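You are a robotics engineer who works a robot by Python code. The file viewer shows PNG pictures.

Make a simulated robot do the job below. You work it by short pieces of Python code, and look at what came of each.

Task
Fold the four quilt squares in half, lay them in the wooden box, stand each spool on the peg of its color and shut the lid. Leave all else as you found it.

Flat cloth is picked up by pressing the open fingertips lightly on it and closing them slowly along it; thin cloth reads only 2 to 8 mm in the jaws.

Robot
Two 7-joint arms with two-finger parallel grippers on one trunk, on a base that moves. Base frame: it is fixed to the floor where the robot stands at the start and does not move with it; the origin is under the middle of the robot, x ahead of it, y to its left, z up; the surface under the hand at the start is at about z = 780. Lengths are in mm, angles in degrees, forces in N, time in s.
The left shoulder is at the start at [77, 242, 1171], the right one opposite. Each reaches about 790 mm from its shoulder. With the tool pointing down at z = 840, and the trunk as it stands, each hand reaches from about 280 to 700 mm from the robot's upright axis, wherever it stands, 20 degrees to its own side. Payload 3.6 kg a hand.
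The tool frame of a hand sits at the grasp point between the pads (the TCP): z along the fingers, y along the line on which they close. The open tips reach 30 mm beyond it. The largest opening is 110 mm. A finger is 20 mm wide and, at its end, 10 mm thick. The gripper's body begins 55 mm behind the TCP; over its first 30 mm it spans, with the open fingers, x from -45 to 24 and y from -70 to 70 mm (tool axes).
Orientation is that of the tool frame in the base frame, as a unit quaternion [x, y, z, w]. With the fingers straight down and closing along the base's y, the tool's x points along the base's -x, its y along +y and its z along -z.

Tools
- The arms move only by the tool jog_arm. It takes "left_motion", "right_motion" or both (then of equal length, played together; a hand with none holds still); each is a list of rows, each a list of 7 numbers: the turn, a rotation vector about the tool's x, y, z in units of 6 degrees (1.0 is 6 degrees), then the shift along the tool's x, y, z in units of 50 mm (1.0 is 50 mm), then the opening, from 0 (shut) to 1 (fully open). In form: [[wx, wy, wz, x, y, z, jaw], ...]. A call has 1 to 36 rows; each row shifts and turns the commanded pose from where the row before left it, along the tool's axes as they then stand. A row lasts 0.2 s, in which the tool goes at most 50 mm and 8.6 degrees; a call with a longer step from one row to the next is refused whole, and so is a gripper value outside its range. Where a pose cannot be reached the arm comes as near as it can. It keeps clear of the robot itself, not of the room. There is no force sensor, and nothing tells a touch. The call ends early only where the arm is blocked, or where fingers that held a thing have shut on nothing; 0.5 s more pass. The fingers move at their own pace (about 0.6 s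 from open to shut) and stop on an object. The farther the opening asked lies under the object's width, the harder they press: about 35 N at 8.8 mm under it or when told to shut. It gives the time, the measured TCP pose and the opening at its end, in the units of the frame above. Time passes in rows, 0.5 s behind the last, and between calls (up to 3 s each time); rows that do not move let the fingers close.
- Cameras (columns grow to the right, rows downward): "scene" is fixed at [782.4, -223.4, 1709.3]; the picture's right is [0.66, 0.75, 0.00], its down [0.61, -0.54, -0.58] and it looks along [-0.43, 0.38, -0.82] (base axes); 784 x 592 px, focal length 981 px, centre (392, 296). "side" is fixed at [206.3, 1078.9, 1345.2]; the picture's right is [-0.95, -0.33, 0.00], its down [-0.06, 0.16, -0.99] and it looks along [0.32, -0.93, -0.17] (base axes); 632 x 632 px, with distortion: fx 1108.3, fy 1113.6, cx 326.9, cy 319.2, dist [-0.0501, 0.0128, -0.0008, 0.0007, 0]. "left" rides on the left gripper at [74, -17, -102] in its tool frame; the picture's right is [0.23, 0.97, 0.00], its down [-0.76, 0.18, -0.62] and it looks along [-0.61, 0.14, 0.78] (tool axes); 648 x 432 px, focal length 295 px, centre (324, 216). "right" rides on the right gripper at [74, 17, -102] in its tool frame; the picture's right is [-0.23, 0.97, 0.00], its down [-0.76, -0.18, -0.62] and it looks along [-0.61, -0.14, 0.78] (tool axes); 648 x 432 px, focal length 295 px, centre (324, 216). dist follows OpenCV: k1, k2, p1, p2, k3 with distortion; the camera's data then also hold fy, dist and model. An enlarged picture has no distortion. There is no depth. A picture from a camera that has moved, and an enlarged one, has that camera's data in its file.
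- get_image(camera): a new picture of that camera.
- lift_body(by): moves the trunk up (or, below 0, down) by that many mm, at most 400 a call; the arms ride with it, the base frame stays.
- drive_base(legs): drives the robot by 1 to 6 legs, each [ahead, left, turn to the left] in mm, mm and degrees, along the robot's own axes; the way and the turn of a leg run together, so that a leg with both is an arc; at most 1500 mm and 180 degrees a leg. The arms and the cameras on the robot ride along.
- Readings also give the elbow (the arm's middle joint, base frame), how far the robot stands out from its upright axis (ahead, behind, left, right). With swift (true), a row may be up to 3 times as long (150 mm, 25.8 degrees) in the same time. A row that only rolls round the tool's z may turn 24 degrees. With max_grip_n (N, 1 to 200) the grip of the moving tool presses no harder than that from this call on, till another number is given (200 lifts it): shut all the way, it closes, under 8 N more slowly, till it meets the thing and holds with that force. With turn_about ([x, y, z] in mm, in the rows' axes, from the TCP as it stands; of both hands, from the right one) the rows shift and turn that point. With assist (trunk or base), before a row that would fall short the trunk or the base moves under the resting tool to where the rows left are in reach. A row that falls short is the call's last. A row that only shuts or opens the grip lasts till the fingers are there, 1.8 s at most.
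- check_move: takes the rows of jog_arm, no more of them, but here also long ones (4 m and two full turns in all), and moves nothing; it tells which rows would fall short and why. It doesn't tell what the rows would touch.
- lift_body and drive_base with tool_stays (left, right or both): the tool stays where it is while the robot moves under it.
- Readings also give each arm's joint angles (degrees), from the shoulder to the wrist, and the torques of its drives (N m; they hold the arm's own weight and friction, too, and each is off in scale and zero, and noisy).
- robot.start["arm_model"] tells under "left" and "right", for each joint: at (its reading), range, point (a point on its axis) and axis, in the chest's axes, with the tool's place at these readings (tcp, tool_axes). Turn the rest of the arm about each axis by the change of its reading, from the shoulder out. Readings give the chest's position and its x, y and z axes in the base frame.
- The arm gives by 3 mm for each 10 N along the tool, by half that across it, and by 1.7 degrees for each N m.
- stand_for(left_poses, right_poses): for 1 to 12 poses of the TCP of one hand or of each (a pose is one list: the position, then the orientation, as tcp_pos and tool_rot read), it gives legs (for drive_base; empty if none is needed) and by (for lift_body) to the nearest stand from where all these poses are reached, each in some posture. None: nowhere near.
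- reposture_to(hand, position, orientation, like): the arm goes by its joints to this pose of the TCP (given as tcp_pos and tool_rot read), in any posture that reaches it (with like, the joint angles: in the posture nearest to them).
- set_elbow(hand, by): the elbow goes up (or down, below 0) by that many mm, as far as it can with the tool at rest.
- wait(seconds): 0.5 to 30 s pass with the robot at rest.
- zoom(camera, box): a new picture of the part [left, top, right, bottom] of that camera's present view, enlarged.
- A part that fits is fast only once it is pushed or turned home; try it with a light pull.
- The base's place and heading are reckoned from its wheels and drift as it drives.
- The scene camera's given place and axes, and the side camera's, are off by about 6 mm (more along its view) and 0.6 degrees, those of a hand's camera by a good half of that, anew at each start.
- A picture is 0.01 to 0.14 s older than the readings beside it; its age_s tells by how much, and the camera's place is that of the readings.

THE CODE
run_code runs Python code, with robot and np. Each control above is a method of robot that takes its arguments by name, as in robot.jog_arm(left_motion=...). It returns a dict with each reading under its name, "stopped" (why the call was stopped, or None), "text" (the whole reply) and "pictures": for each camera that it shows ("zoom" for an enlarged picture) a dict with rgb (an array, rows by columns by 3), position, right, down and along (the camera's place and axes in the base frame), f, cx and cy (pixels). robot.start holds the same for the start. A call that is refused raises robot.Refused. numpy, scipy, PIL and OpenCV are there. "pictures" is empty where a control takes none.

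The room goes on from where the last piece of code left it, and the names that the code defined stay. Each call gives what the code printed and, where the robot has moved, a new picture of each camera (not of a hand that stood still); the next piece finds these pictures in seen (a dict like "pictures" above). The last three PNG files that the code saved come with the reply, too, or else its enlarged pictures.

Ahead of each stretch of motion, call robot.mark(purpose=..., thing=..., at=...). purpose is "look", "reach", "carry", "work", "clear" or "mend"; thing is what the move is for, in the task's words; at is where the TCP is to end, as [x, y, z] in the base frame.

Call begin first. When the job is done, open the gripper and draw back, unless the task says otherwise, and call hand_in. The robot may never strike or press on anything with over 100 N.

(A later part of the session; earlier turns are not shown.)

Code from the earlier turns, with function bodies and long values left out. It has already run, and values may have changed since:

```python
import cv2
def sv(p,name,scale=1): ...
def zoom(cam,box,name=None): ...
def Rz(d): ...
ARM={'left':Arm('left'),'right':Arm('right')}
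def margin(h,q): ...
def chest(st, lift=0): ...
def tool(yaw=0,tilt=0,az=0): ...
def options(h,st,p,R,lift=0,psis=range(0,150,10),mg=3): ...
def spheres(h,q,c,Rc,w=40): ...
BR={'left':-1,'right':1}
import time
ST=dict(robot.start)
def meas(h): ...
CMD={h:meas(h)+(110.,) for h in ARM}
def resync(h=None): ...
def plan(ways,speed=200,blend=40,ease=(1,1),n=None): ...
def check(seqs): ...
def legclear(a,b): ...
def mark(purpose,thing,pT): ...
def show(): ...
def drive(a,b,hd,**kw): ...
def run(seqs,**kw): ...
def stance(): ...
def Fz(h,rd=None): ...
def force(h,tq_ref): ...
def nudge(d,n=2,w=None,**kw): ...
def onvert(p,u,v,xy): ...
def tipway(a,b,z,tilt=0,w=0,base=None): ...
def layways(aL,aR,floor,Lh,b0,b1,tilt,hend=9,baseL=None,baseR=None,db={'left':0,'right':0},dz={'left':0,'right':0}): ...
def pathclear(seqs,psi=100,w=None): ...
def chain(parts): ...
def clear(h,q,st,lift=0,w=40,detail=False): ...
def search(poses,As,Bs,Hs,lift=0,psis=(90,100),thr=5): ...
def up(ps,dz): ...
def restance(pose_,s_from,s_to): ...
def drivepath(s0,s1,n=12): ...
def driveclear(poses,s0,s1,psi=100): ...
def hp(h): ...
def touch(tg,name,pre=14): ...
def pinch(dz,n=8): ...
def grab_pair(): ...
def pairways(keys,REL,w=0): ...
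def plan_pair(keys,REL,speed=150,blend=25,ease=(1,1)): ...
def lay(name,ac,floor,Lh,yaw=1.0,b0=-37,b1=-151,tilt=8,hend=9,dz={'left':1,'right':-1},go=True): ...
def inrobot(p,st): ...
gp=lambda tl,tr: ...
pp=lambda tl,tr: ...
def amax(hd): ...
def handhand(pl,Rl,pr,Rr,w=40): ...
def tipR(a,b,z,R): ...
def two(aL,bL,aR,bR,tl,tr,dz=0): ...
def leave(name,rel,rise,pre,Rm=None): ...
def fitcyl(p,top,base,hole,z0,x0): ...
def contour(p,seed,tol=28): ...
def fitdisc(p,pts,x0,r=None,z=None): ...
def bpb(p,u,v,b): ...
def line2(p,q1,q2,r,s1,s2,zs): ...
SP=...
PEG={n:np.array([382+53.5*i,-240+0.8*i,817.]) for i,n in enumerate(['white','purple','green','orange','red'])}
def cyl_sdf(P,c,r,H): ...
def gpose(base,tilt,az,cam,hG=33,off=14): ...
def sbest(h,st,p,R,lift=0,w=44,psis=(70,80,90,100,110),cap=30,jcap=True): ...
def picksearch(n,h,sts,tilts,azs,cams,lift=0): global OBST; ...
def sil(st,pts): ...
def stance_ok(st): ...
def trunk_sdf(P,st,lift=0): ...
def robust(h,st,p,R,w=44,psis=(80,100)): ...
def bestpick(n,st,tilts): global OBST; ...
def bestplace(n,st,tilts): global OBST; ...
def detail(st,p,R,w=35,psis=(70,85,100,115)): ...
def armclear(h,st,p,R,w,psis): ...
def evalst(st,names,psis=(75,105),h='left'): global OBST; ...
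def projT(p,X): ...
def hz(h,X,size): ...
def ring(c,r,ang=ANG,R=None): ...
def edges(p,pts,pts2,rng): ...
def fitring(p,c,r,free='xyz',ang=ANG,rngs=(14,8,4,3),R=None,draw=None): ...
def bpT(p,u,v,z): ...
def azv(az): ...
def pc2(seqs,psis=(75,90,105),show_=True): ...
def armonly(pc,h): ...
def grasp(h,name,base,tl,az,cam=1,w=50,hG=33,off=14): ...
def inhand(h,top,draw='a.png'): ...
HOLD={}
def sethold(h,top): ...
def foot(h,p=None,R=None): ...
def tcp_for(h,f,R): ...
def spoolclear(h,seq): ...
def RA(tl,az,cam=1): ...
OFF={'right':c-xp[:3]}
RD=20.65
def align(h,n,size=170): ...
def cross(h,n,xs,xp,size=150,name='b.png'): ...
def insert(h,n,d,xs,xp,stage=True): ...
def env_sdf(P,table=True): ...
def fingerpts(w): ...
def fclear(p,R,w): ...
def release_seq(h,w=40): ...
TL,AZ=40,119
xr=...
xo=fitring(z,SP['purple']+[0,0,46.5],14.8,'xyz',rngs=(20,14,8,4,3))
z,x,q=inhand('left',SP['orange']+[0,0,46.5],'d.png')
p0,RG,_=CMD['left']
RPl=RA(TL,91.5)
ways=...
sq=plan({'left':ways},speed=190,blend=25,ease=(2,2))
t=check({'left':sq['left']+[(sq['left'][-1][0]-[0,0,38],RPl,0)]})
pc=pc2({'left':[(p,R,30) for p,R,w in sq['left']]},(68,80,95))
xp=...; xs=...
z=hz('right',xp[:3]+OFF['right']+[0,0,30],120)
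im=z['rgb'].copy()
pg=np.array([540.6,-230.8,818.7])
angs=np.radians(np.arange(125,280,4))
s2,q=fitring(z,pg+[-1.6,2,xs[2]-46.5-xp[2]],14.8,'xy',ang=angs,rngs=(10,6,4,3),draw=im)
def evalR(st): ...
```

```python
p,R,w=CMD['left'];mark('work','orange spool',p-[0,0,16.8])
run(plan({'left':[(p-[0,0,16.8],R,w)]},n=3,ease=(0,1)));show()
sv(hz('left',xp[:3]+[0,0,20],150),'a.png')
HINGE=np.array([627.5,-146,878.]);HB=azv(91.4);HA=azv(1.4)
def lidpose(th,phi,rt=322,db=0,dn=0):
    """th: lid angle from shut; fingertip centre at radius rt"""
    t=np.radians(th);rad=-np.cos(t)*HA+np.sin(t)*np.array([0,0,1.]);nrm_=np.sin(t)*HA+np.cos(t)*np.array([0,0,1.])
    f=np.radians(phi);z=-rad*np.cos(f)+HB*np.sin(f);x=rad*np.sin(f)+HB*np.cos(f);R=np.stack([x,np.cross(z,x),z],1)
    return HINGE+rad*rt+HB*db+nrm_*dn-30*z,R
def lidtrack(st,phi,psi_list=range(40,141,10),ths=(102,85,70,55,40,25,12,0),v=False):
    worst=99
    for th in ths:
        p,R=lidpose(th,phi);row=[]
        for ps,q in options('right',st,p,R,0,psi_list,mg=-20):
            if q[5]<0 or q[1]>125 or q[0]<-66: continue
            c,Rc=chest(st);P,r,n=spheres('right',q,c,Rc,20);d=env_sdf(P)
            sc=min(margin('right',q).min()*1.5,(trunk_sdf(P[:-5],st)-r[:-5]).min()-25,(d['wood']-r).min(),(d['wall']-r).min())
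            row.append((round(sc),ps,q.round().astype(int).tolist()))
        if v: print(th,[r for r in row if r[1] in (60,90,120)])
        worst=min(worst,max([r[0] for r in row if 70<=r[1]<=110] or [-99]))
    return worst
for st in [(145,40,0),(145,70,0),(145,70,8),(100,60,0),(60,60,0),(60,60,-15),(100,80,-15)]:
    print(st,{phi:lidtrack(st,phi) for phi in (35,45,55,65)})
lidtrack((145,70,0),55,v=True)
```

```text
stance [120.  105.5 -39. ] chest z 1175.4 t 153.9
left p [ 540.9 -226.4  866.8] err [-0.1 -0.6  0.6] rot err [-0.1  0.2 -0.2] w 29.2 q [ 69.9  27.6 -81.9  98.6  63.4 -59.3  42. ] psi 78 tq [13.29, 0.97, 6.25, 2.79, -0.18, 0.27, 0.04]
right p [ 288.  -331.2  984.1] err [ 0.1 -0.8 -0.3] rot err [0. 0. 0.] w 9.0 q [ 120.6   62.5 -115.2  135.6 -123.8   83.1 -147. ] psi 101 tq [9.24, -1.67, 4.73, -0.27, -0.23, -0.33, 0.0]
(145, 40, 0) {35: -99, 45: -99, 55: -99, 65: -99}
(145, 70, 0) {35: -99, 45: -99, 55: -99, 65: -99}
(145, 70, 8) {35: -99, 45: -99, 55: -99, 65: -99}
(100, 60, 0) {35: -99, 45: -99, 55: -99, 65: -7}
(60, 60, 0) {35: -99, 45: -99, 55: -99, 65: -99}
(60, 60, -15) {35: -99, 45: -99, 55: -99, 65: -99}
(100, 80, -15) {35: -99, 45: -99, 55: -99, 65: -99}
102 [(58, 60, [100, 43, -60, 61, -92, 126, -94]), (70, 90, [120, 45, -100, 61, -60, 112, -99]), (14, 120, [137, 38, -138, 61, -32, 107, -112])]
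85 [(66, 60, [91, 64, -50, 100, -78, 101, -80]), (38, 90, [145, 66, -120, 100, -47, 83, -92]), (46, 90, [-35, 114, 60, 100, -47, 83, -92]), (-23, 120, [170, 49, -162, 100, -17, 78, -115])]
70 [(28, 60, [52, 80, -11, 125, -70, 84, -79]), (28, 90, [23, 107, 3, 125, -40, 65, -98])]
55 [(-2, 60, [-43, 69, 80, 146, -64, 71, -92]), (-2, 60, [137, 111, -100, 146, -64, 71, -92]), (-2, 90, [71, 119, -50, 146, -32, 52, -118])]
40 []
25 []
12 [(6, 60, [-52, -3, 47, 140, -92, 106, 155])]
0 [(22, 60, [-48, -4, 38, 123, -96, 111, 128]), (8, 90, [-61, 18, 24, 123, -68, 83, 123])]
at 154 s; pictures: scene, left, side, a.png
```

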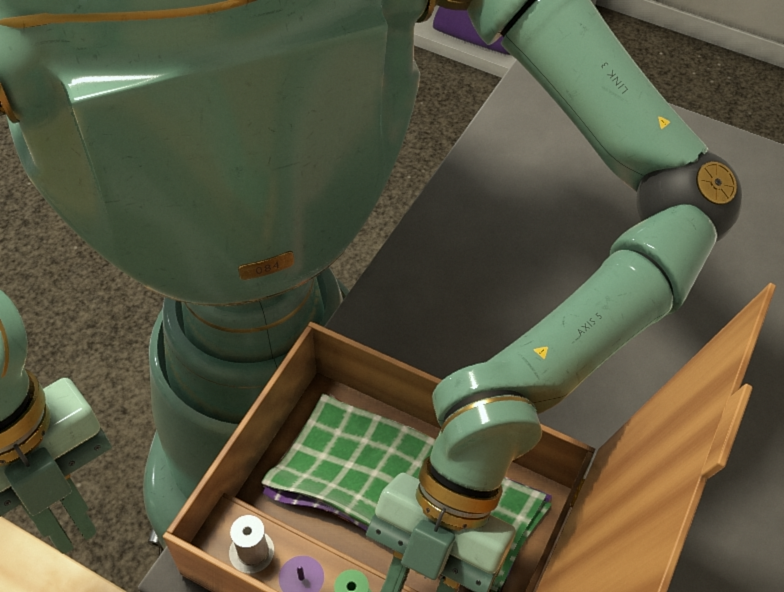

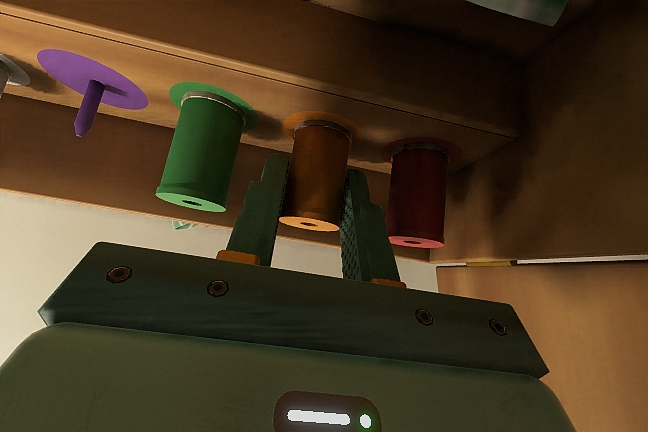

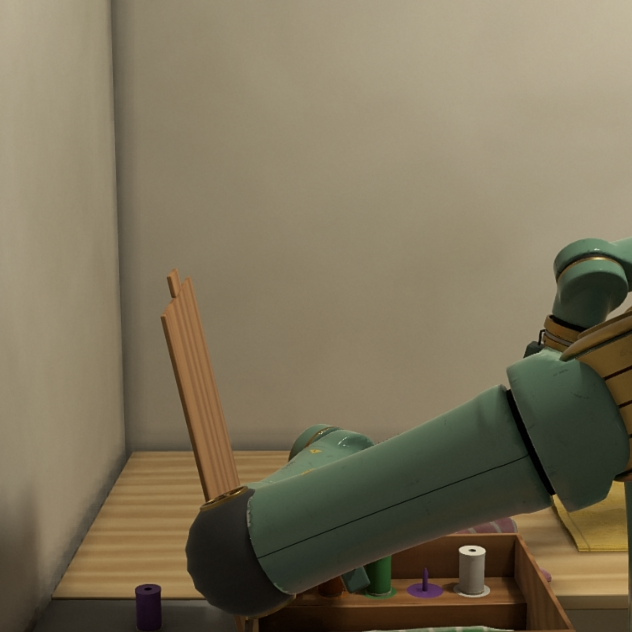

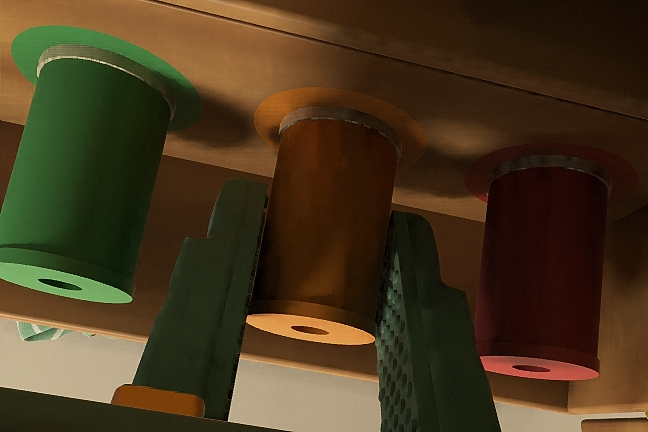

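```python
def lidpose(th,phi,rt=322,db=0,dn=0,side=1,cam=1):
    """th: lid angle from shut; fingertip centre at radius rt; side=1: hand comes from the left"""
    t=np.radians(th);rad=-np.cos(t)*HA+np.sin(t)*np.array([0,0,1.]);nrm_=np.sin(t)*HA+np.cos(t)*np.array([0,0,1.])
    f=np.radians(phi);hb=-side*HB;z=-rad*np.cos(f)+hb*np.sin(f);x=cam*(rad*np.sin(f)+hb*np.cos(f));R=np.stack([x,np.cross(z,x),z],1)
    return HINGE+rad*rt+HB*db+nrm_*dn-30*z,R
def lidtrack(h,st,phi,cam=1,psi_list=range(40,131,15),ths=(102,85,70,55,40,25,12,0),v=False,use=(70,85,100)):
    worst=99;prev=None
    for th in ths:
        p,R=lidpose(th,phi,side=1 if h=='left' else -1,cam=cam);row={}
        for ps,q in options(h,st,p,R,0,psi_list,mg=-20):
            if q[5]*BR[h]<0 or q[1]>125 or q[0]<-66: continue
            c,Rc=chest(st);P,r,n=spheres(h,q,c,Rc,20);d=env_sdf(P);m=margin(h,q);m[3]=min(m[3],(q[3]-22)*.8)
            sc=min(m.min()*1.5,(trunk_sdf(P[:-5],st)-r[:-5]).min()-25,(d['wood']-r).min(),(d['wall']-r).min(),(d['table']-r).min())
            if ps not in row or sc>row[ps][0]: row[ps]=(round(sc),q.round().astype(int).tolist())
        if v: print(th,{k:row[k] for k in (55,70,85,100) if k in row})
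        worst=min([worst]+[row[k][0] if k in row else -99 for k in use])
        if 85 in row:
            if prev is not None and abs(row[85][1][6]-prev)>120: worst=-98
            prev=row[85][1][6]
    return worst
res=[]
for a in (0,40,80,120):
    for b in (60,120,180,240):
        for hd in (-60,-45,-30,-15):
            for phi in (45,60):
                for cam in (1,-1): res.append((lidtrack('left',(a,b,hd),phi,cam,psi_list=(70,85,100)),(a,b,hd),phi,cam))
res.sort(reverse=True);print([r for r in res if r[3]==1][:12]);print([r for r in res if r[3]==-1][:12])
r_=[r for r in res if r[3]==1][0];lidtrack('left',r_[1],r_[2],1,v=True)
r_=[r for r in res if r[3]==-1][0];lidtrack('left',r_[1],r_[2],-1,v=True)
```

```text
[(-10, (80, 240, -45), 45, 1), (-26, (120, 240, -45), 60, 1), (-40, (80, 180, -45), 60, 1), (-86, (120, 180, -30), 60, 1), (-97, (120, 180, -30), 45, 1), (-98, (120, 240, -30), 60, 1), (-98, (80, 240, -15), 60, 1), (-98, (80, 240, -30), 60, 1), (-98, (80, 240, -45), 60, 1), (-98, (80, 180, -30), 60, 1), (-98, (80, 180, -30), 45, 1), (-98, (80, 120, -15), 60, 1)]
[(5, (40, 240, -60), 60, -1), (4, (40, 240, -45), 60, -1), (2, (80, 240, -45), 60, -1), (-4, (40, 240, -45), 45, -1), (-5, (80, 240, -45), 45, -1), (-7, (0, 240, -60), 60, -1), (-10, (0, 180, -45), 60, -1), (-12, (40, 180, -45), 60, -1), (-12, (0, 240, -45), 60, -1), (-17, (40, 180, -30), 60, -1), (-20, (80, 240, -30), 60, -1), (-20, (0, 120, -30), 60, -1)]
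102 {55: (11, [103, 25, -54, 49, 121, -97, -165]), 70: (4, [109, 28, -70, 49, 132, -89, -169]), 85: (-4, [116, 29, -87, 49, 143, -82, -175]), 100: (-10, [123, 28, -104, 49, 156, -75, 179])}
85 {55: (45, [95, 25, -47, 85, 102, -105, -142]), 70: (41, [104, 31, -62, 85, 107, -92, -145]), 85: (35, [115, 34, -80, 85, 112, -78, -149]), 100: (27, [126, 34, -98, 85, 119, -65, -154])}
70 {55: (58, [87, 16, -44, 104, 91, -124, -125]), 70: (60, [97, 23, -57, 104, 92, -110, -126]), 85: (60, [108, 28, -72, 104, 94, -95, -127]), 100: (60, [121, 30, -88, 104, 95, -81, -128])}
55 {55: (26, [78, 3, -50, 115, 81, -146, -114]), 70: (43, [88, 10, -60, 115, 84, -134, -111]), 85: (43, [99, 15, -71, 115, 85, -121, -109]), 100: (43, [112, 18, -84, 115, 85, -107, -107])}
40 {55: (14, [67, -5, -64, 118, 61, -154, -115]), 70: (16, [78, -1, -72, 118, 73, -154, -101]), 85: (28, [90, 2, -81, 118, 79, -145, -94]), 100: (39, [103, 3, -90, 118, 81, -134, -90])}
25 {55: (-2, [56, -8, -81, 111, 29, -144, -127]), 70: (-2, [68, -7, -88, 111, 51, -155, -105]), 85: (-2, [80, -7, -96, 111, 71, -161, -85]), 100: (-2, [92, -9, -103, 111, 81, -157, -75])}
12 {55: (-5, [49, -9, -92, 99, 5, -132, -134]), 70: (-5, [60, -10, -100, 99, 28, -146, -113]), 85: (-5, [71, -12, -108, 99, 53, -159, -91]), 100: (-5, [81, -16, -116, 99, 75, -167, -71])}
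0 {55: (9, [43, -9, -98, 82, -13, -123, -135]), 70: (9, [52, -12, -108, 82, 8, -136, -119]), 85: (9, [61, -15, -117, 82, 31, -148, -101]), 100: (4, [69, -20, -126, 82, 55, -157, -83])}
102 {55: (64, [90, 60, -49, 76, 122, -76, 11]), 70: (49, [106, 64, -76, 76, 131, -65, 4]), 85: (30, [127, 64, -107, 76, 144, -55, -6]), 100: (5, [-37, 120, 47, 76, 161, -47, -18])}
85 {55: (59, [81, 60, -38, 105, 98, -80, 30]), 70: (59, [101, 67, -66, 105, 101, -65, 27]), 85: (59, [130, 68, -103, 105, 104, -51, 24]), 100: (44, [-26, 118, 45, 105, 111, -36, 18])}
70 {55: (31, [74, 51, -34, 124, 83, -97, 44]), 70: (31, [90, 60, -55, 124, 81, -82, 46]), 85: (31, [116, 64, -86, 124, 79, -68, 49]), 100: (31, [143, 61, -119, 124, 75, -54, 53])}
55 {55: (12, [67, 37, -39, 136, 69, -119, 52]), 70: (12, [80, 46, -54, 136, 68, -108, 59]), 85: (12, [98, 52, -75, 136, 66, -97, 65]), 100: (12, [120, 52, -99, 136, 63, -86, 72])}
40 {55: (6, [57, 25, -54, 140, 45, -130, 48]), 70: (6, [71, 32, -67, 140, 51, -129, 63]), 85: (6, [87, 36, -82, 140, 56, -126, 75]), 100: (6, [104, 36, -98, 140, 59, -120, 86])}
25 {55: (15, [49, 21, -71, 134, 13, -123, 39]), 70: (15, [63, 24, -84, 134, 27, -134, 58]), 85: (15, [77, 24, -97, 134, 42, -142, 79]), 100: (15, [91, 21, -109, 134, 56, -146, 97])}
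12 {55: (30, [43, 20, -82, 122, -10, -114, 35]), 70: (30, [56, 20, -95, 122, 7, -129, 53]), 85: (30, [69, 18, -107, 122, 27, -143, 75]), 100: (11, [82, 13, -119, 122, 50, -157, 100])}
0 {55: (42, [38, 19, -87, 107, -26, -107, 34]), 70: (42, [50, 18, -100, 107, -10, -122, 49]), 85: (40, [62, 15, -113, 107, 11, -137, 68]), 100: (16, [72, 9, -125, 107, 35, -153, 91])}
at 154 s; pictures: none, as the robot has not moved
```

```python
def lidpose(th,tt,phi,rt=322,db=0,dn=0,side=1,cam=1):
    """th: lid angle; tt: the angle the hand is turned to"""
    def rn(a): t=np.radians(a);return -np.cos(t)*HA+np.sin(t)*np.array([0,0,1.]),np.sin(t)*HA+np.cos(t)*np.array([0,0,1.])
    rad,nrm_=rn(th);r2,_=rn(tt)
    f=np.radians(phi);hb=-side*HB;z=-r2*np.cos(f)+hb*np.sin(f);x=cam*(r2*np.sin(f)+hb*np.cos(f));R=np.stack([x,np.cross(z,x),z],1)
    return HINGE+rad*rt+HB*db+nrm_*dn-30*z,R
def lidtrack(h,st,phi,cam,t0,t1,psi_list=(70,85,100),ths=(0,102,40,25,55,12,70,85),v=False,use=(70,85,100),cut=-5):
    worst=99;j7={};c,Rc=chest(st)
    for th in (sorted(ths,reverse=True) if v else ths):
        p,R=lidpose(th,t1+(t0-t1)*th/102,phi,side=1 if h=='left' else -1,cam=cam);row={}
        for ps,q in options(h,st,p,R,0,psi_list,mg=-20):
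            if q[5]*BR[h]<0 or q[1]>125 or q[0]<-66: continue
            m=margin(h,q);m[3]=min(m[3],(q[3]-22)*.8);sc=m.min()*1.5
            if sc>cut or v:
                P,r,n=spheres(h,q,c,Rc,20)
                sc=min(sc,(trunk_sdf(P[:-5],st)-r[:-5]).min()-25,(875-P[:,0]-r).min(),(P[:,2]-r).min()-790)
            if ps not in row or sc>row[ps][0]: row[ps]=(round(sc),q.round().astype(int).tolist())
        if v: print(th,{k:row[k] for k in psi_list if k in row})
        worst=min([worst]+[row[k][0] if k in row else -99 for k in use])
        if worst<cut and not v: return worst
        if 85 in row: j7[th]=row[85][1][6]
    if np.abs(np.diff([j7[k] for k in sorted(j7)])).max()>120: return -98
    return worst
t0=time.time();res=[]
for h in ARM:
  for a in (0,40,80,120):
    for b in (0,60,120,180,240):
        for hd in ((-60,-45,-30,-15,0) if h=='left' else (-30,-15,0,15,30)):
            for phi in (30,45,60):
                for cam in (1,-1):
                    if cam<0 and phi>45: continue
                    res.append((lidtrack(h,(a,b,hd),phi,cam,85,25),h,(a,b,hd),phi,cam))
res.sort(reverse=True)
for h in ARM:
    for cam in (1,-1): print(h,cam,[(r[0],r[2],r[3]) for r in res if r[1]==h and r[4]==cam][:10])
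print(time.time()-t0)
```

```text
left 1 [(-6, (0, 180, -45), 45), (-7, (40, 180, -30), 60), (-7, (0, 240, -45), 60), (-7, (0, 120, -30), 60), (-8, (80, 240, -60), 60), (-8, (40, 240, -60), 60), (-8, (40, 240, -60), 45), (-8, (40, 180, -45), 60), (-8, (0, 180, -45), 60), (-9, (80, 240, -45), 45)]
left -1 [(20, (40, 240, -45), 45), (14, (0, 240, -60), 45), (13, (0, 180, -45), 45), (6, (0, 240, -45), 45), (-1, (80, 240, -45), 45), (-10, (40, 180, -45), 45), (-11, (0, 240, -15), 45), (-12, (120, 240, -45), 30), (-13, (40, 240, -30), 30), (-16, (0, 180, -15), 30)]
right 1 [(-6, (80, 60, -15), 60), (-6, (80, 0, -30), 45), (-6, (40, 180, -30), 60), (-6, (40, 120, -30), 60), (-6, (40, 60, 0), 45), (-6, (40, 0, 0), 60), (-6, (0, 240, -30), 45), (-6, (0, 60, 0), 60), (-6, (0, 0, 0), 30), (-7, (120, 240, -30), 45)]
right -1 [(-6, (40, 60, -15), 30), (-7, (120, 60, -30), 30), (-7, (80, 0, -15), 30), (-7, (40, 60, -30), 30), (-8, (80, 180, -15), 30), (-8, (80, 0, 0), 30), (-8, (80, 0, -30), 30), (-8, (40, 0, 0), 30), (-8, (40, 0, -15), 30), (-9, (120, 0, -15), 30)]
1.276129961013794
at 154 s; pictures: none, as the robot has not moved
```

```python
def pivpose(th,pitch,rp=324,ext=9):
    t=np.radians(th);rad=-np.cos(t)*HA+np.sin(t)*np.array([0,0,1.]);nrm_=np.sin(t)*HA+np.cos(t)*np.array([0,0,1.])
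    R=Rz(1.4)@tool(0,pitch,180);return HINGE+rad*rp+nrm_*3-(30-ext)*R[:,2],R
def posescore(h,st,p,R,w,psis):
    worst=(99,)
    for ps in psis:
        b=(-99,'noIK');c,Rc=chest(st)
        for _,q in options(h,st,p,R,0,(ps,),mg=-10):
            if q[5]*BR[h]<0 or q[1]>125: continue
            m=margin(h,q);m[3]=min(m[3],(q[3]-22)*.8);P,r,n=spheres(h,q,c,Rc,w)
            b=max(b,min((round(m.min()*1.5),'j%d'%(m.argmin()+1)),(round((trunk_sdf(P[:-5],st)-r[:-5]).min()-25),'trunk')))
        worst=min(worst,b)
    return worst
for st in [(106,110,-62),(106,140,-62),(106,140,-68),(108,110,-56),(108,140,-56),(105,170,-68)]:
    OBST=[]
    pk=max((round(armclear('left',st,*gpose(SP['purple'],tl,az,1),46,(72,90))),tl,az) for tl in (35,40,45) for az in (65,70,75,80,85,90))
    pl=round(armclear('left',st,*gpose(PEG['purple'],pk[1],91,1),36,(72,90)))
    print(st,stance_ok(st),'pick',pk,'place',pl,'lid',[posescore('left',st,*pivpose(th,pt),60,(80,100)) for th,pt in ((102,15),(80,15),(60,15),(40,15),(20,15),(0,15))])
for st in [(50,35,0),(30,35,0),(50,35,-15),(70,80,0)]:
    print('right',st,[posescore('right',st,*pivpose(th,pt),60,(90,110)) for th,pt in ((102,20),(80,10),(60,0),(40,0),(20,0),(0,0))])
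zt=zoom('scene',[680,370,784,490],'a.png');zt2=zoom('side',[125,250,230,355],'b.png')
```

```text
(106, 110, -62) (84, 17) pick (33, 45, 80) place 23 lid [(11, 'j5'), (-99, 'noIK'), (-99, 'noIK'), (-99, 'noIK'), (-99, 'noIK'), (23, 'j6')]
(106, 140, -62) (109, 17) pick (32, 45, 80) place 30 lid [(12, 'j6'), (-99, 'noIK'), (-99, 'noIK'), (-99, 'noIK'), (-99, 'noIK'), (26, 'j6')]
(106, 140, -68) (100, 16) pick (35, 45, 80) place 19 lid [(12, 'j5'), (-99, 'noIK'), (-99, 'noIK'), (-99, 'noIK'), (-99, 'noIK'), (25, 'j6')]
(108, 110, -56) (93, 17) pick (29, 45, 80) place 31 lid [(10, 'j6'), (-99, 'noIK'), (-99, 'noIK'), (-99, 'noIK'), (-99, 'noIK'), (24, 'j6')]
(108, 140, -56) (117, 16) pick (27, 45, 80) place 39 lid [(11, 'j6'), (-99, 'noIK'), (-99, 'noIK'), (-99, 'noIK'), (-99, 'noIK'), (26, 'j7')]
(105, 170, -68) (126, 17) pick (33, 45, 80) place 27 lid [(15, 'j6'), (-99, 'noIK'), (-99, 'noIK'), (-99, 'noIK'), (-99, 'noIK'), (29, 'j6')]
right (50, 35, 0) [(-8, 'j7'), (-6, 'j7'), (14, 'j7'), (16, 'j4'), (-99, 'noIK'), (-99, 'noIK')]
right (30, 35, 0) [(-8, 'j7'), (-11, 'j7'), (9, 'j7'), (22, 'j4'), (-5, 'j4'), (-7, 'j4')]
right (50, 35, -15) [(-99, 'noIK'), (-12, 'j7'), (-5, 'j7'), (32, 'j7'), (10, 'j4'), (7, 'j4')]
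right (70, 80, 0) [(-9, 'j7'), (-7, 'j7'), (10, 'j7'), (8, 'j4'), (-99, 'noIK'), (-99, 'noIK')]
at 154 s; pictures: a.png, b.png
```

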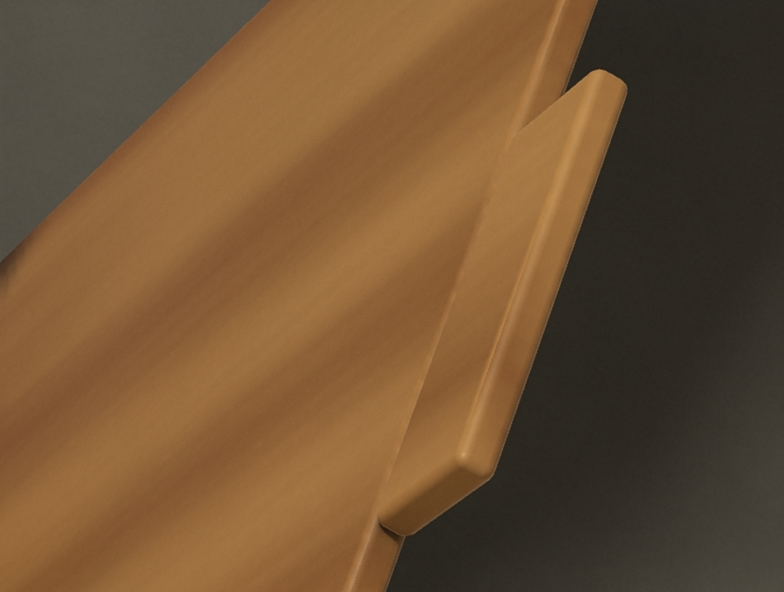

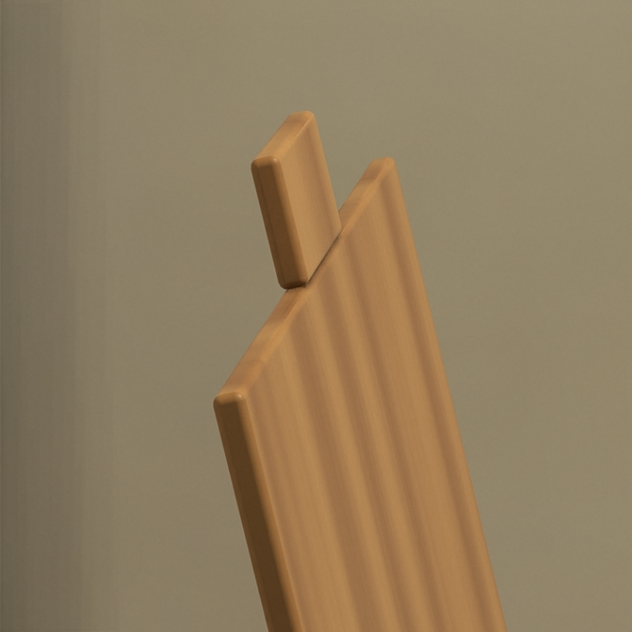

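```python
def pivpose(th,pitch,yaw=0,rp=323,ext=8):
    t=np.radians(th);rad=-np.cos(t)*HA+np.sin(t)*np.array([0,0,1.]);nrm_=np.sin(t)*HA+np.cos(t)*np.array([0,0,1.])
    R=Rz(1.4)@tool(yaw,pitch,180);return HINGE+rad*rp+nrm_*2.5-(30-ext)*R[:,2],R
def qs(h,st,p,R,ps):
    o=[q for _,q in options(h,st,p,R,0,(ps,),mg=-20) if q[5]*BR[h]>0 and q[1]<125 and q[0]>-66]
    return o[0].round().astype(int).tolist() if o else None
st=(106,140,-62)
for yaw in (0,180):
    print('yaw',yaw)
    for th in (102,80,60,40,20,0):
        print(th,{pt:posescore('left',st,*pivpose(th,pt,yaw),60,(85,105)) for pt in (-30,-15,0,15,30)},qs('left',st,*pivpose(th,0,yaw),90),qs('left',st,*pivpose(th,-15,yaw),90))
```

```text
yaw 0
102 {-30: (-99, 'noIK'), -15: (-99, 'noIK'), 0: (-1, 'j5'), 15: (19, 'j5'), 30: (9, 'j6')} [136, 48, -107, 68, 163, -141, 138] [133, 45, -108, 53, -178, -150, 138]
80 {-30: (-13, 'j5'), -15: (-99, 'noIK'), 0: (-12, 'j5'), 15: (-99, 'noIK'), 30: (-99, 'noIK')} [134, 47, -96, 90, 169, -141, 164] [135, 49, -102, 83, 177, -134, 153]
60 {-30: (-99, 'noIK'), -15: (-6, 'j5'), 0: (-8, 'j5'), 15: (-99, 'noIK'), 30: (-99, 'noIK')} [122, 42, -81, 106, 166, -137, -175] [125, 47, -89, 102, 166, -121, 166]
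40 {-30: (8, 'j5'), -15: (-10, 'j7'), 0: (-8, 'j7'), 15: (-99, 'noIK'), 30: (-99, 'noIK')} [109, 32, -76, 117, 153, -129, -162] [111, 41, -80, 116, 150, -109, 177]
20 {-30: (8, 'j7'), -15: (-4, 'j7'), 0: (4, 'j7'), 15: (9, 'j6'), 30: (-99, 'noIK')} [98, 24, -82, 122, 133, -120, -158] [98, 34, -84, 122, 129, -98, -178]
0 {-30: (17, 'j7'), -15: (-12, 'j7'), 0: (6, 'j7'), 15: (30, 'j7'), 30: (-99, 'noIK')} [87, 21, -93, 120, 111, -108, -163] [86, 30, -93, 120, 108, -88, 179]
yaw 180
102 {-30: (-99, 'noIK'), -15: (-99, 'noIK'), 0: (-1, 'j5'), 15: (19, 'j5'), 30: (9, 'j6')} [136, 48, -107, 68, 163, -141, -42] [133, 45, -108, 53, -178, -150, -42]
80 {-30: (-13, 'j5'), -15: (-99, 'noIK'), 0: (-12, 'j5'), 15: (-99, 'noIK'), 30: (-99, 'noIK')} [134, 47, -96, 90, 169, -141, -16] [135, 49, -102, 83, 177, -134, -27]
60 {-30: (-99, 'noIK'), -15: (-6, 'j5'), 0: (-8, 'j5'), 15: (-99, 'noIK'), 30: (-99, 'noIK')} [122, 42, -81, 106, 166, -137, 5] [125, 47, -89, 102, 166, -121, -14]
40 {-30: (8, 'j5'), -15: (19, 'j5'), 0: (11, 'j5'), 15: (-99, 'noIK'), 30: (-99, 'noIK')} [109, 32, -76, 117, 153, -129, 18] [111, 41, -80, 116, 150, -109, -3]
20 {-30: (34, 'j4'), -15: (32, 'j4'), 0: (33, 'j4'), 15: (9, 'j6'), 30: (-99, 'noIK')} [98, 24, -82, 122, 133, -120, 22] [98, 34, -84, 122, 129, -98, 2]
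0 {-30: (39, 'j4'), -15: (36, 'j4'), 0: (37, 'j4'), 15: (39, 'j6'), 30: (-99, 'noIK')} [87, 21, -93, 120, 111, -108, 17] [86, 30, -93, 120, 108, -88, -1]
at 154 s; pictures: none, as the robot has not moved
```

```python
def posescore(h,st,p,R,w,psis,lift=0):
    worst=(99,)
    for ps in psis:
        b=(-99,'noIK');c,Rc=chest(st,lift)
        for _,q in options(h,st,p,R,lift,(ps,),mg=-10):
            if q[5]*BR[h]<0 or q[1]>125: continue
            m=margin(h,q);m[3]=min(m[3],(q[3]-22)*.8);P,r,n=spheres(h,q,c,Rc,w)
            b=max(b,min((round(m.min()*1.5),'j%d'%(m.argmin()+1)),(round((trunk_sdf(P[:-5],st,lift)-r[:-5]).min()-25),'trunk')))
        worst=min(worst,b)
    return worst
for st in [(106,140,-62),(108,125,-58)]:
  for lift in (100,150,200):
    for pt in (0,10):
        print(st,lift,pt,[posescore('left',st,*pivpose(th,pt,180),60,(70,85,100),lift) for th in (102,80,60,40,20,0)])
```

```text
(106, 140, -62) 100 0 [(23, 'j5'), (1, 'j5'), (3, 'j5'), (21, 'j6'), (35, 'j4'), (49, 'j4')]
(106, 140, -62) 100 10 [(17, 'j6'), (-99, 'noIK'), (-99, 'noIK'), (-99, 'noIK'), (11, 'j6'), (50, 'j6')]
(106, 140, -62) 150 0 [(35, 'j5'), (21, 'j5'), (24, 'j6'), (32, 'j4'), (40, 'j4'), (50, 'j3')]
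(106, 140, -62) 150 10 [(30, 'j6'), (-3, 'j6'), (-99, 'noIK'), (-7, 'j6'), (31, 'j6'), (49, 'j3')]
(106, 140, -62) 200 0 [(46, 'j5'), (36, 'j6'), (36, 'j6'), (35, 'j4'), (47, 'j4'), (47, 'j3')]
(106, 140, -62) 200 10 [(42, 'j6'), (16, 'j6'), (4, 'j6'), (18, 'j6'), (47, 'j6'), (44, 'j3')]
(108, 125, -58) 100 0 [(22, 'j6'), (0, 'j5'), (1, 'j5'), (20, 'j6'), (36, 'j4'), (50, 'j4')]
(108, 125, -58) 100 10 [(16, 'j6'), (-99, 'noIK'), (-99, 'noIK'), (-99, 'noIK'), (10, 'j6'), (46, 'j2')]
(108, 125, -58) 150 0 [(35, 'j6'), (21, 'j5'), (22, 'j6'), (33, 'j4'), (40, 'j4'), (49, 'j3')]
(108, 125, -58) 150 10 [(29, 'j6'), (-6, 'j6'), (-99, 'noIK'), (-10, 'j6'), (30, 'j6'), (44, 'j2')]
(108, 125, -58) 200 0 [(46, 'j5'), (35, 'j6'), (34, 'j6'), (35, 'j4'), (47, 'j4'), (45, 'j3')]
(108, 125, -58) 200 10 [(41, 'j6'), (15, 'j6'), (2, 'j6'), (17, 'j6'), (47, 'j6'), (41, 'j2')]
at 154 s; pictures: none, as the robot has not moved
```

```python
S_C=(106,135,-61);s0=stance()
OBST=[SP['purple'],PEG['green'],PEG['red'],PEG['white'],PEG['orange']]
TL,AZ=45,80
p,R,_=CMD['left']
CMD_=dict(CMD);rs=release_seq('left',36);CMD['left']=rs[-1]
WAIT=(np.array([735,50,900.]),RA(42,82),48)
ways=[(p-R[:,2]*55,R,36),(np.array([545,-115,935.]),RA(36,88),42),(np.array([600,45,930.]),RA(32,85),48),WAIT]
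s=plan({'left':ways},speed=200,blend=25,ease=(2,1));CMD.update(CMD_)
sq={'left':rs+s['left']}
t=check(sq);pc=pc2(sq,(68,80,95));print(len(sq['left']),t)
print('during the turn',[(round(armclear('left',s_,WAIT[0],WAIT[1],48,(65,80,95))),stance_ok(s_)) for s_ in drivepath(s0,S_C,5)],driveclear({'right':CMD['right']},s0,S_C))
if t.startswith('every') and armonly(pc,'left')>14:
    mark('clear','orange spool',p-R[:,2]*55);run({'left':rs})
    mark('reach','purple spool',gpose(SP['purple'],TL,AZ,1)[0]);run(s);show()
```

```text
{'left': {'lid': (17, 8, 68), 'box': (17, 0, 68), 'spools': (2, 0, 68)}}
14 every row is in reach
during the turn [(49, (99, 13)), (48, (104, 14)), (48, (107, 15)), (26, (107, 16)), (29, (106, 17))] {'right': {'lid': 334, 'box': 92, 'wall': 558, 'wood': 104, 'spools': 131, 'table': 253, 'trunk': 131}, 'legs': 157, 'edge': 56}
stance [120.1 105.6 -39. ] chest z 1175.3 t 157.6
left p [734.7  49.2 899.6] err [-0.3 -0.8 -0.4] rot err [ 0.1  0.2 -0.1] w 48.0 q [ 65.8  73.2 -72.8  95.8 127.1 -53.5 -39.7] psi 89 tq [11.68, 6.42, 7.48, 1.49, 0.12, 0.5, 0.04]
right p [ 288.1 -331.1  984.1] err [ 0.3 -0.7 -0.3] rot err [0. 0. 0.] w 9.0 q [ 120.6   62.5 -115.2  135.6 -123.8   83.1 -146.9] psi 101 tq [9.28, -2.04, 4.85, -0.23, -0.19, -0.28, -0.01]
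at 158 s; pictures: scene, left, side
```

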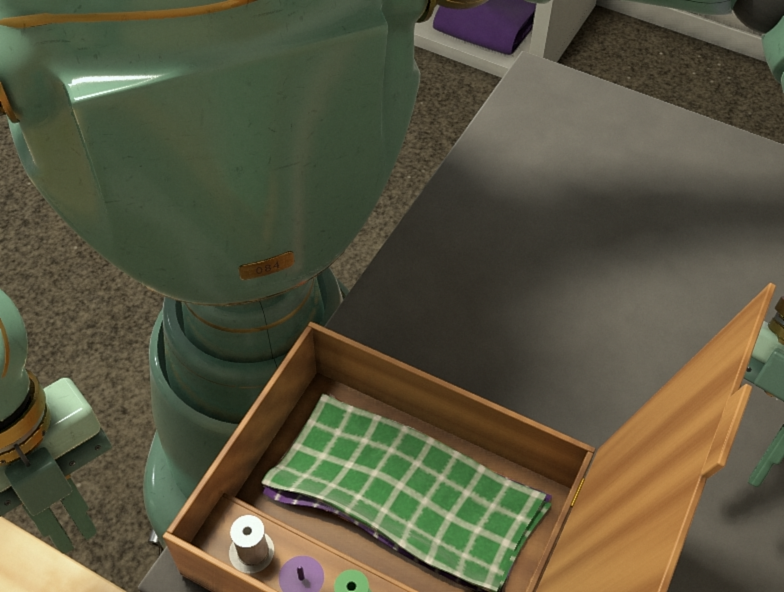

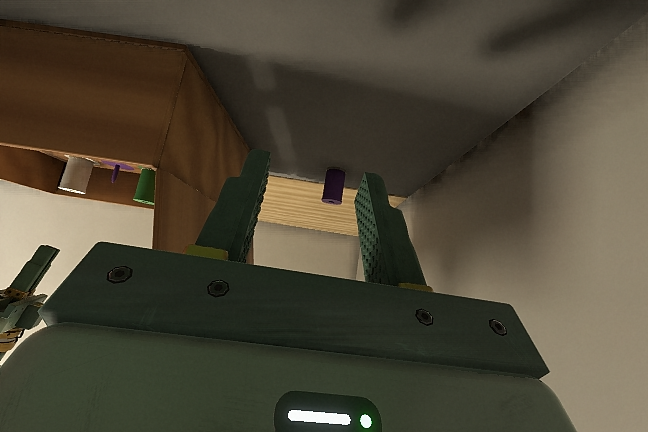

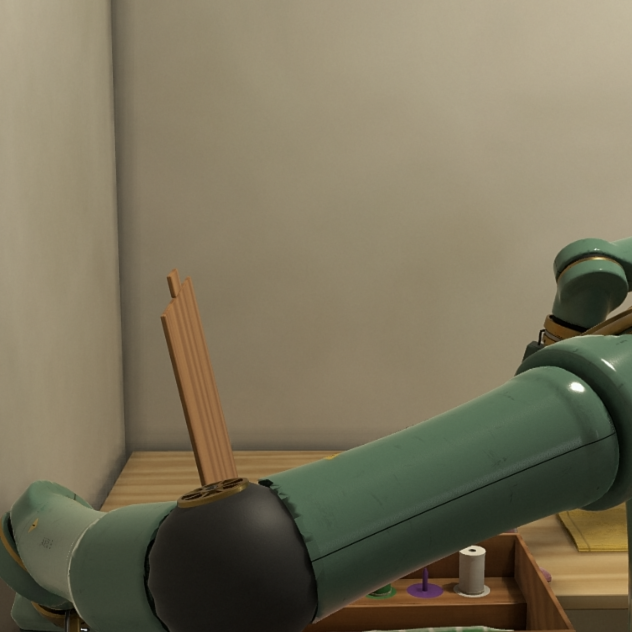

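```python
W2=(np.array([765,-85,872.]),RA(TL,AZ),48)
print([(round(armclear('left',s_,W2[0],W2[1],48,(60,80,100))),qs('left',s_,W2[0],W2[1],85)) for s_ in drivepath(s0,S_C,4)])
s=plan({'left':[W2]},speed=170);t=check(s);pc=pc2(s);print(t)
if t.startswith('every') and armonly(pc,'left')>18:
    run(s)
    drive(S_C[0],S_C[1],S_C[2]-0.8,tool_stays='left');show();resync()
    z=hz('left',SP['purple']+[0,0,30],110);im=z['rgb'].copy()
    xr=fitring(z,SP['purple']+[0,0,46.5],14.8,'xyz',rngs=(30,20,12,8,4,3),draw=im);print(xr);sv(im,'a.png')
```

```text
[(29, [74, 48, -79, 70, 129, -53, -44]), (31, [68, 58, -73, 76, 128, -52, -44]), (32, [55, 68, -61, 80, 128, -50, -44]), (31, [28, 75, -34, 84, 128, -50, -44])]
{'left': {'wall': (38, 5, 75)}}
every row is in reach
stance [107.1 135.4 -61.8] chest z 1176.4 t 163.0
left p [765.6 -86.4 870.7] err [ 0.6 -1.4 -1.3] rot err [0.2 0.1 0. ] w 48.0 q [ 51.9  80.8 -66.8  84.6 139.9 -41.  -54.1] psi 97 tq [8.89, 9.93, 7.64, 0.57, 0.26, 0.24, 0.02]
right p [  92.8 -332.7  984.1] err [ 0.2 -1.  -0.3] rot err [0.1 0.  0. ] w 9.0 q [ 120.3   62.4 -115.3  135.5 -124.    82.9 -146.8] psi 101 tq [9.59, -1.85, 4.79, -0.09, -0.19, -0.21, 0.0]
(array([ 752.3, -224.3,  827.2,   14.8]), (59, 60))
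at 163 s; pictures: scene, right, left, side, a.png
```

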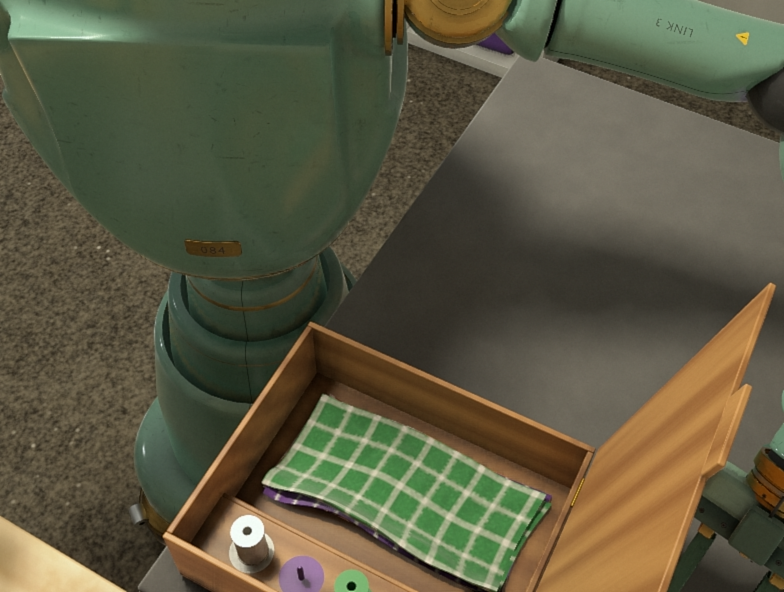

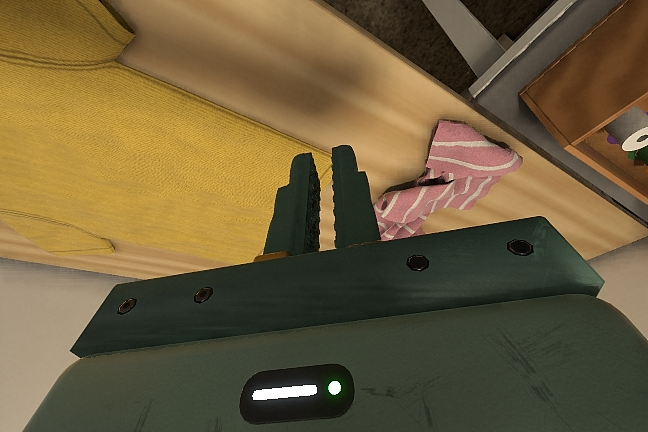

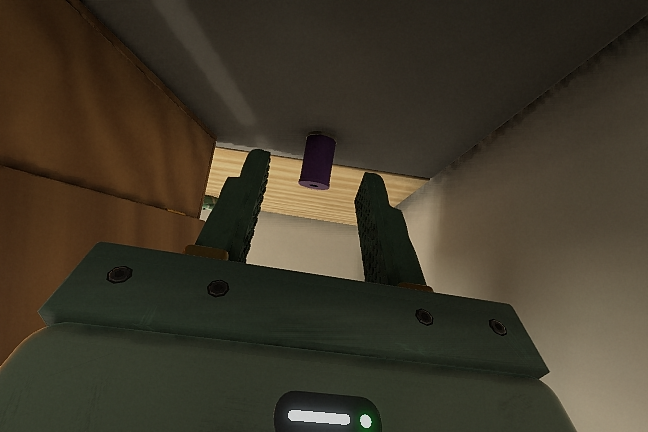

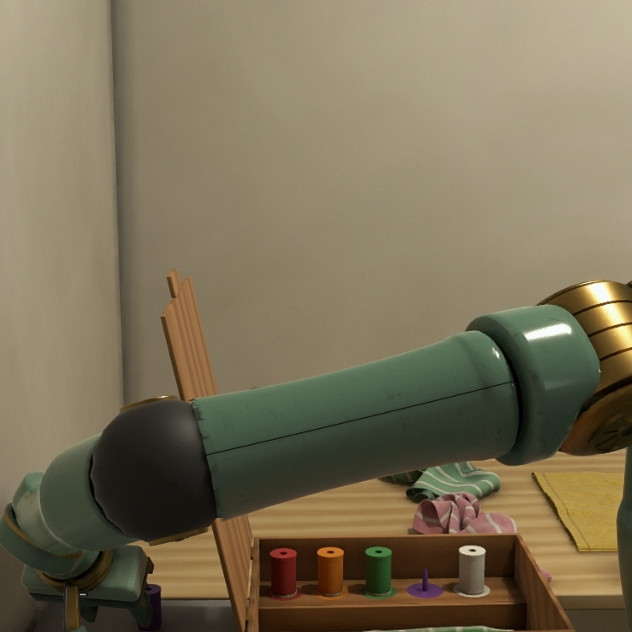

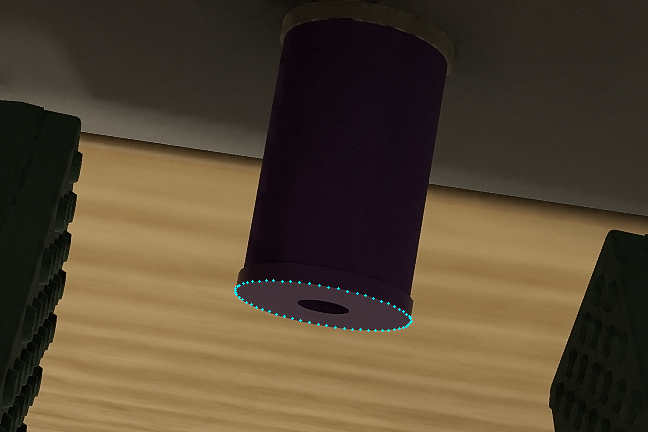

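```python
SP['purple']=np.r_[xr[0][0],xr[0][1]-2,780.8];OBST=[SP['purple']]
pG,RG=gpose(SP['purple'],TL,AZ,1);hov=pG-RG[:,2]*30+azv(AZ)*22
s=plan({'left':[(hov,RG,48)]},speed=130)
t=check({'left':s['left']+[((pG+hov)/2,RG,48),(pG,RG,48)]});pc=pc2({'left':s['left']+[(pG,RG,48)]},(80,92,105));print(t)
if t.startswith('every') and armonly(pc,'left')>18:
    run(s);show()
    z=hz('left',SP['purple']+[0,0,30],110);im=z['rgb'].copy()
    xr=fitring(z,SP['purple']+[0,0,46.5],14.8,'xyz',rngs=(12,8,4,3),draw=im);print(xr);sv(im,'a.png')
    xb=fitring(z,SP['purple']+[0,0,0],14.8,'xy',ang=np.radians(np.arange(AZ-85,AZ+86,4)),rngs=(12,8,4,3));print('foot',xb)
    if xr[1][0]>45 and np.linalg.norm(xr[0][:2]-SP['purple'][:2])<7:
        SP['purple']=np.r_[xr[0][:2],780.8];grasp('left','purple',SP['purple'],TL,AZ,w=48)
        sv(hz('left',SP['purple']+[0,0,25],100),'b.png')
```

```text
{'left': {'lid': (32, 5, 105), 'wall': (37, 0, 80), 'spools': (8, 5, 80)}}
every row is in reach
stance [106.5 135.2 -61.8] chest z 1176.4 t 164.4
left p [ 761.4 -174.4  845.3] err [-0.2 -0.4  0.4] rot err [ 0.2  0.1 -0.1] w 48.0 q [ 58.6  64.5 -67.4  71.6 128.7 -44.  -45.3] psi 88 tq [12.58, 8.09, 6.93, 1.48, 0.19, 0.48, -0.04]
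right p [  92.4 -332.9  984.1] err [-0.4 -0.2  0. ] rot err [0. 0. 0.] w 9.0 q [ 120.3   62.4 -115.3  135.5 -124.    82.9 -146.8] psi 101 tq [9.13, -1.15, 4.86, -0.08, -0.2, -0.33, -0.01]
(array([ 752.5, -225.9,  826.7,   14.8]), (57, 60))
foot (array([ 751.9, -230.7,  780.8,   14.8]), (36, 43))
stance [106.5 135.1 -61.8] chest z 1176.4 t 167.0
left p [ 753.8 -216.   823.9] err [-0.4  0.1  0.2] rot err [ 0.  -0.  -0.1] w 29.2 q [ 60.   55.9 -67.3  63.2 125.9 -44.  -45.6] psi 84 tq [14.41, 6.52, 6.71, 1.58, 0.27, 0.27, -0.01]
right p [  92.3 -332.9  984. ] err [-0.5 -0.2 -0.1] rot err [0. 0. 0.] w 9.0 q [ 120.3   62.4 -115.3  135.5 -124.    82.9 -146.9] psi 101 tq [9.61, -1.54, 4.86, -0.09, -0.2, -0.3, -0.02]
at 167 s; pictures: scene, left, side, a.png, b.png
```

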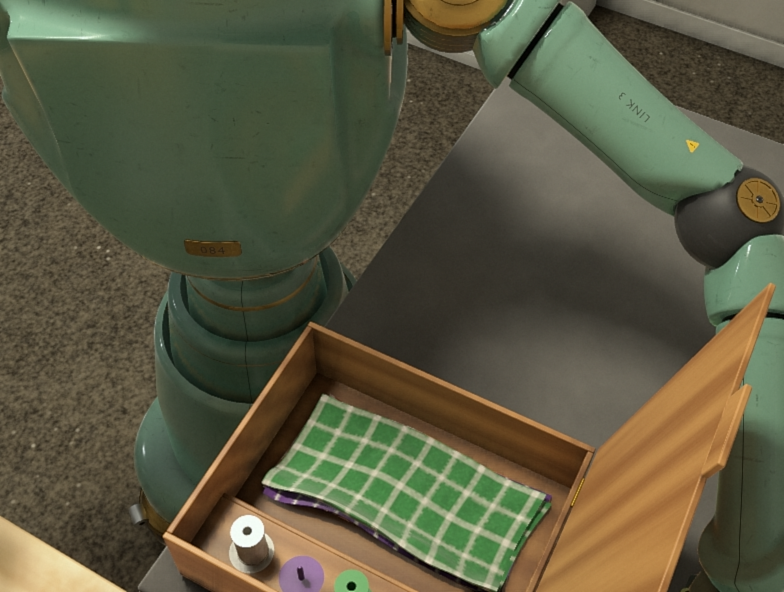

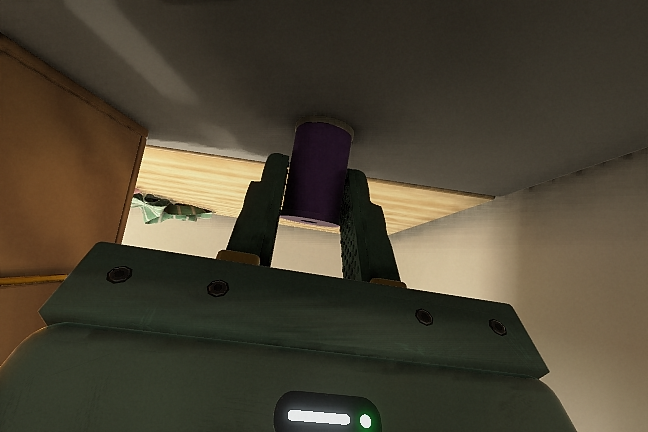

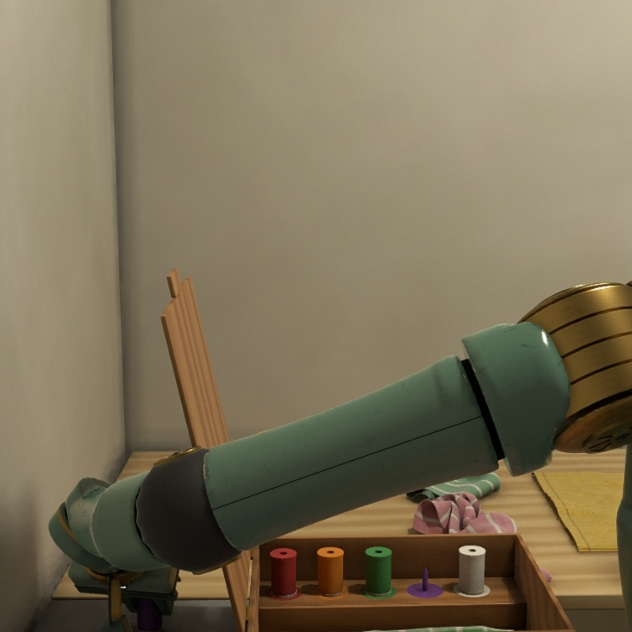

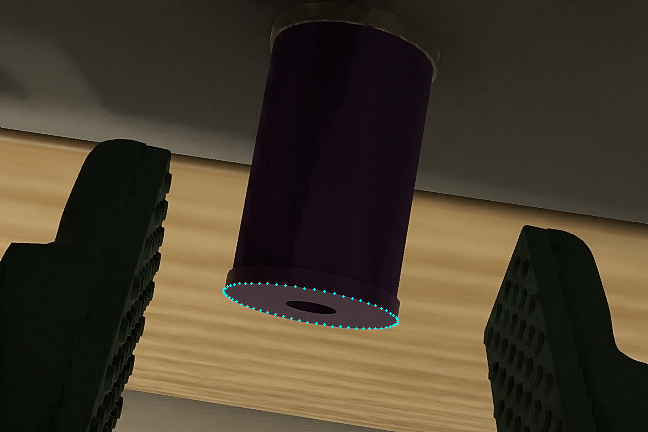

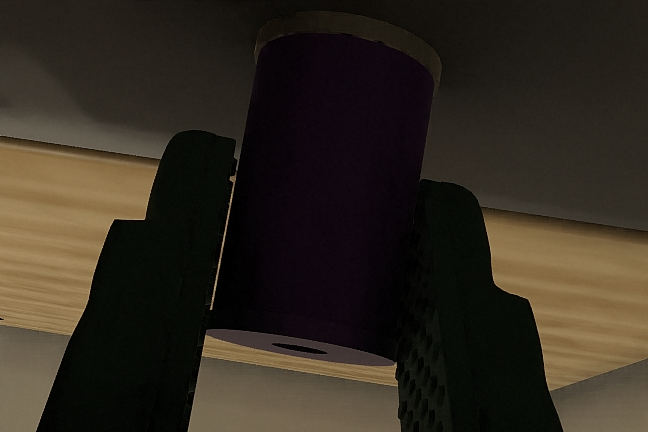

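```python
import inspect
print(CMD['left'], meas('left'))
print(PEG, SP, HOLD)
```

```text
(array([ 754.2, -216.1,  823.7]), array([[ 0.1,  1. , -0.1],
       [ 0.7, -0.2, -0.7],
       [-0.7, -0. , -0.7]]), 0) (array([ 753.8, -216. ,  823.9]), array([[ 0.1,  1. , -0.1],
       [ 0.7, -0.2, -0.7],
       [-0.7,  0. , -0.7]]))
{'white': array([ 380.7, -240.1,  823.5]), 'purple': array([ 433.5, -238.9,  823. ]), 'green': array([ 486.6, -237.5,  822.6]), 'orange': array([ 539.7, -235.7,  822.6]), 'red': array([ 593. , -234.3,  822.3])} {'green': array([695.8, -53.8, 781. ]), 'red': array([806.9, -34.5, 780.8]), 'white': array([ 716.9, -133.5,  780.8]), 'orange': array([ 821.3, -165.4,  780.8]), 'purple': array([ 752.5, -225.9,  780.8])} {'left': (array([-10.2,   0.1,   4.5]), array([-0.6, -0. , -0.8]))}
at 167 s; pictures: none, as the robot has not moved
```

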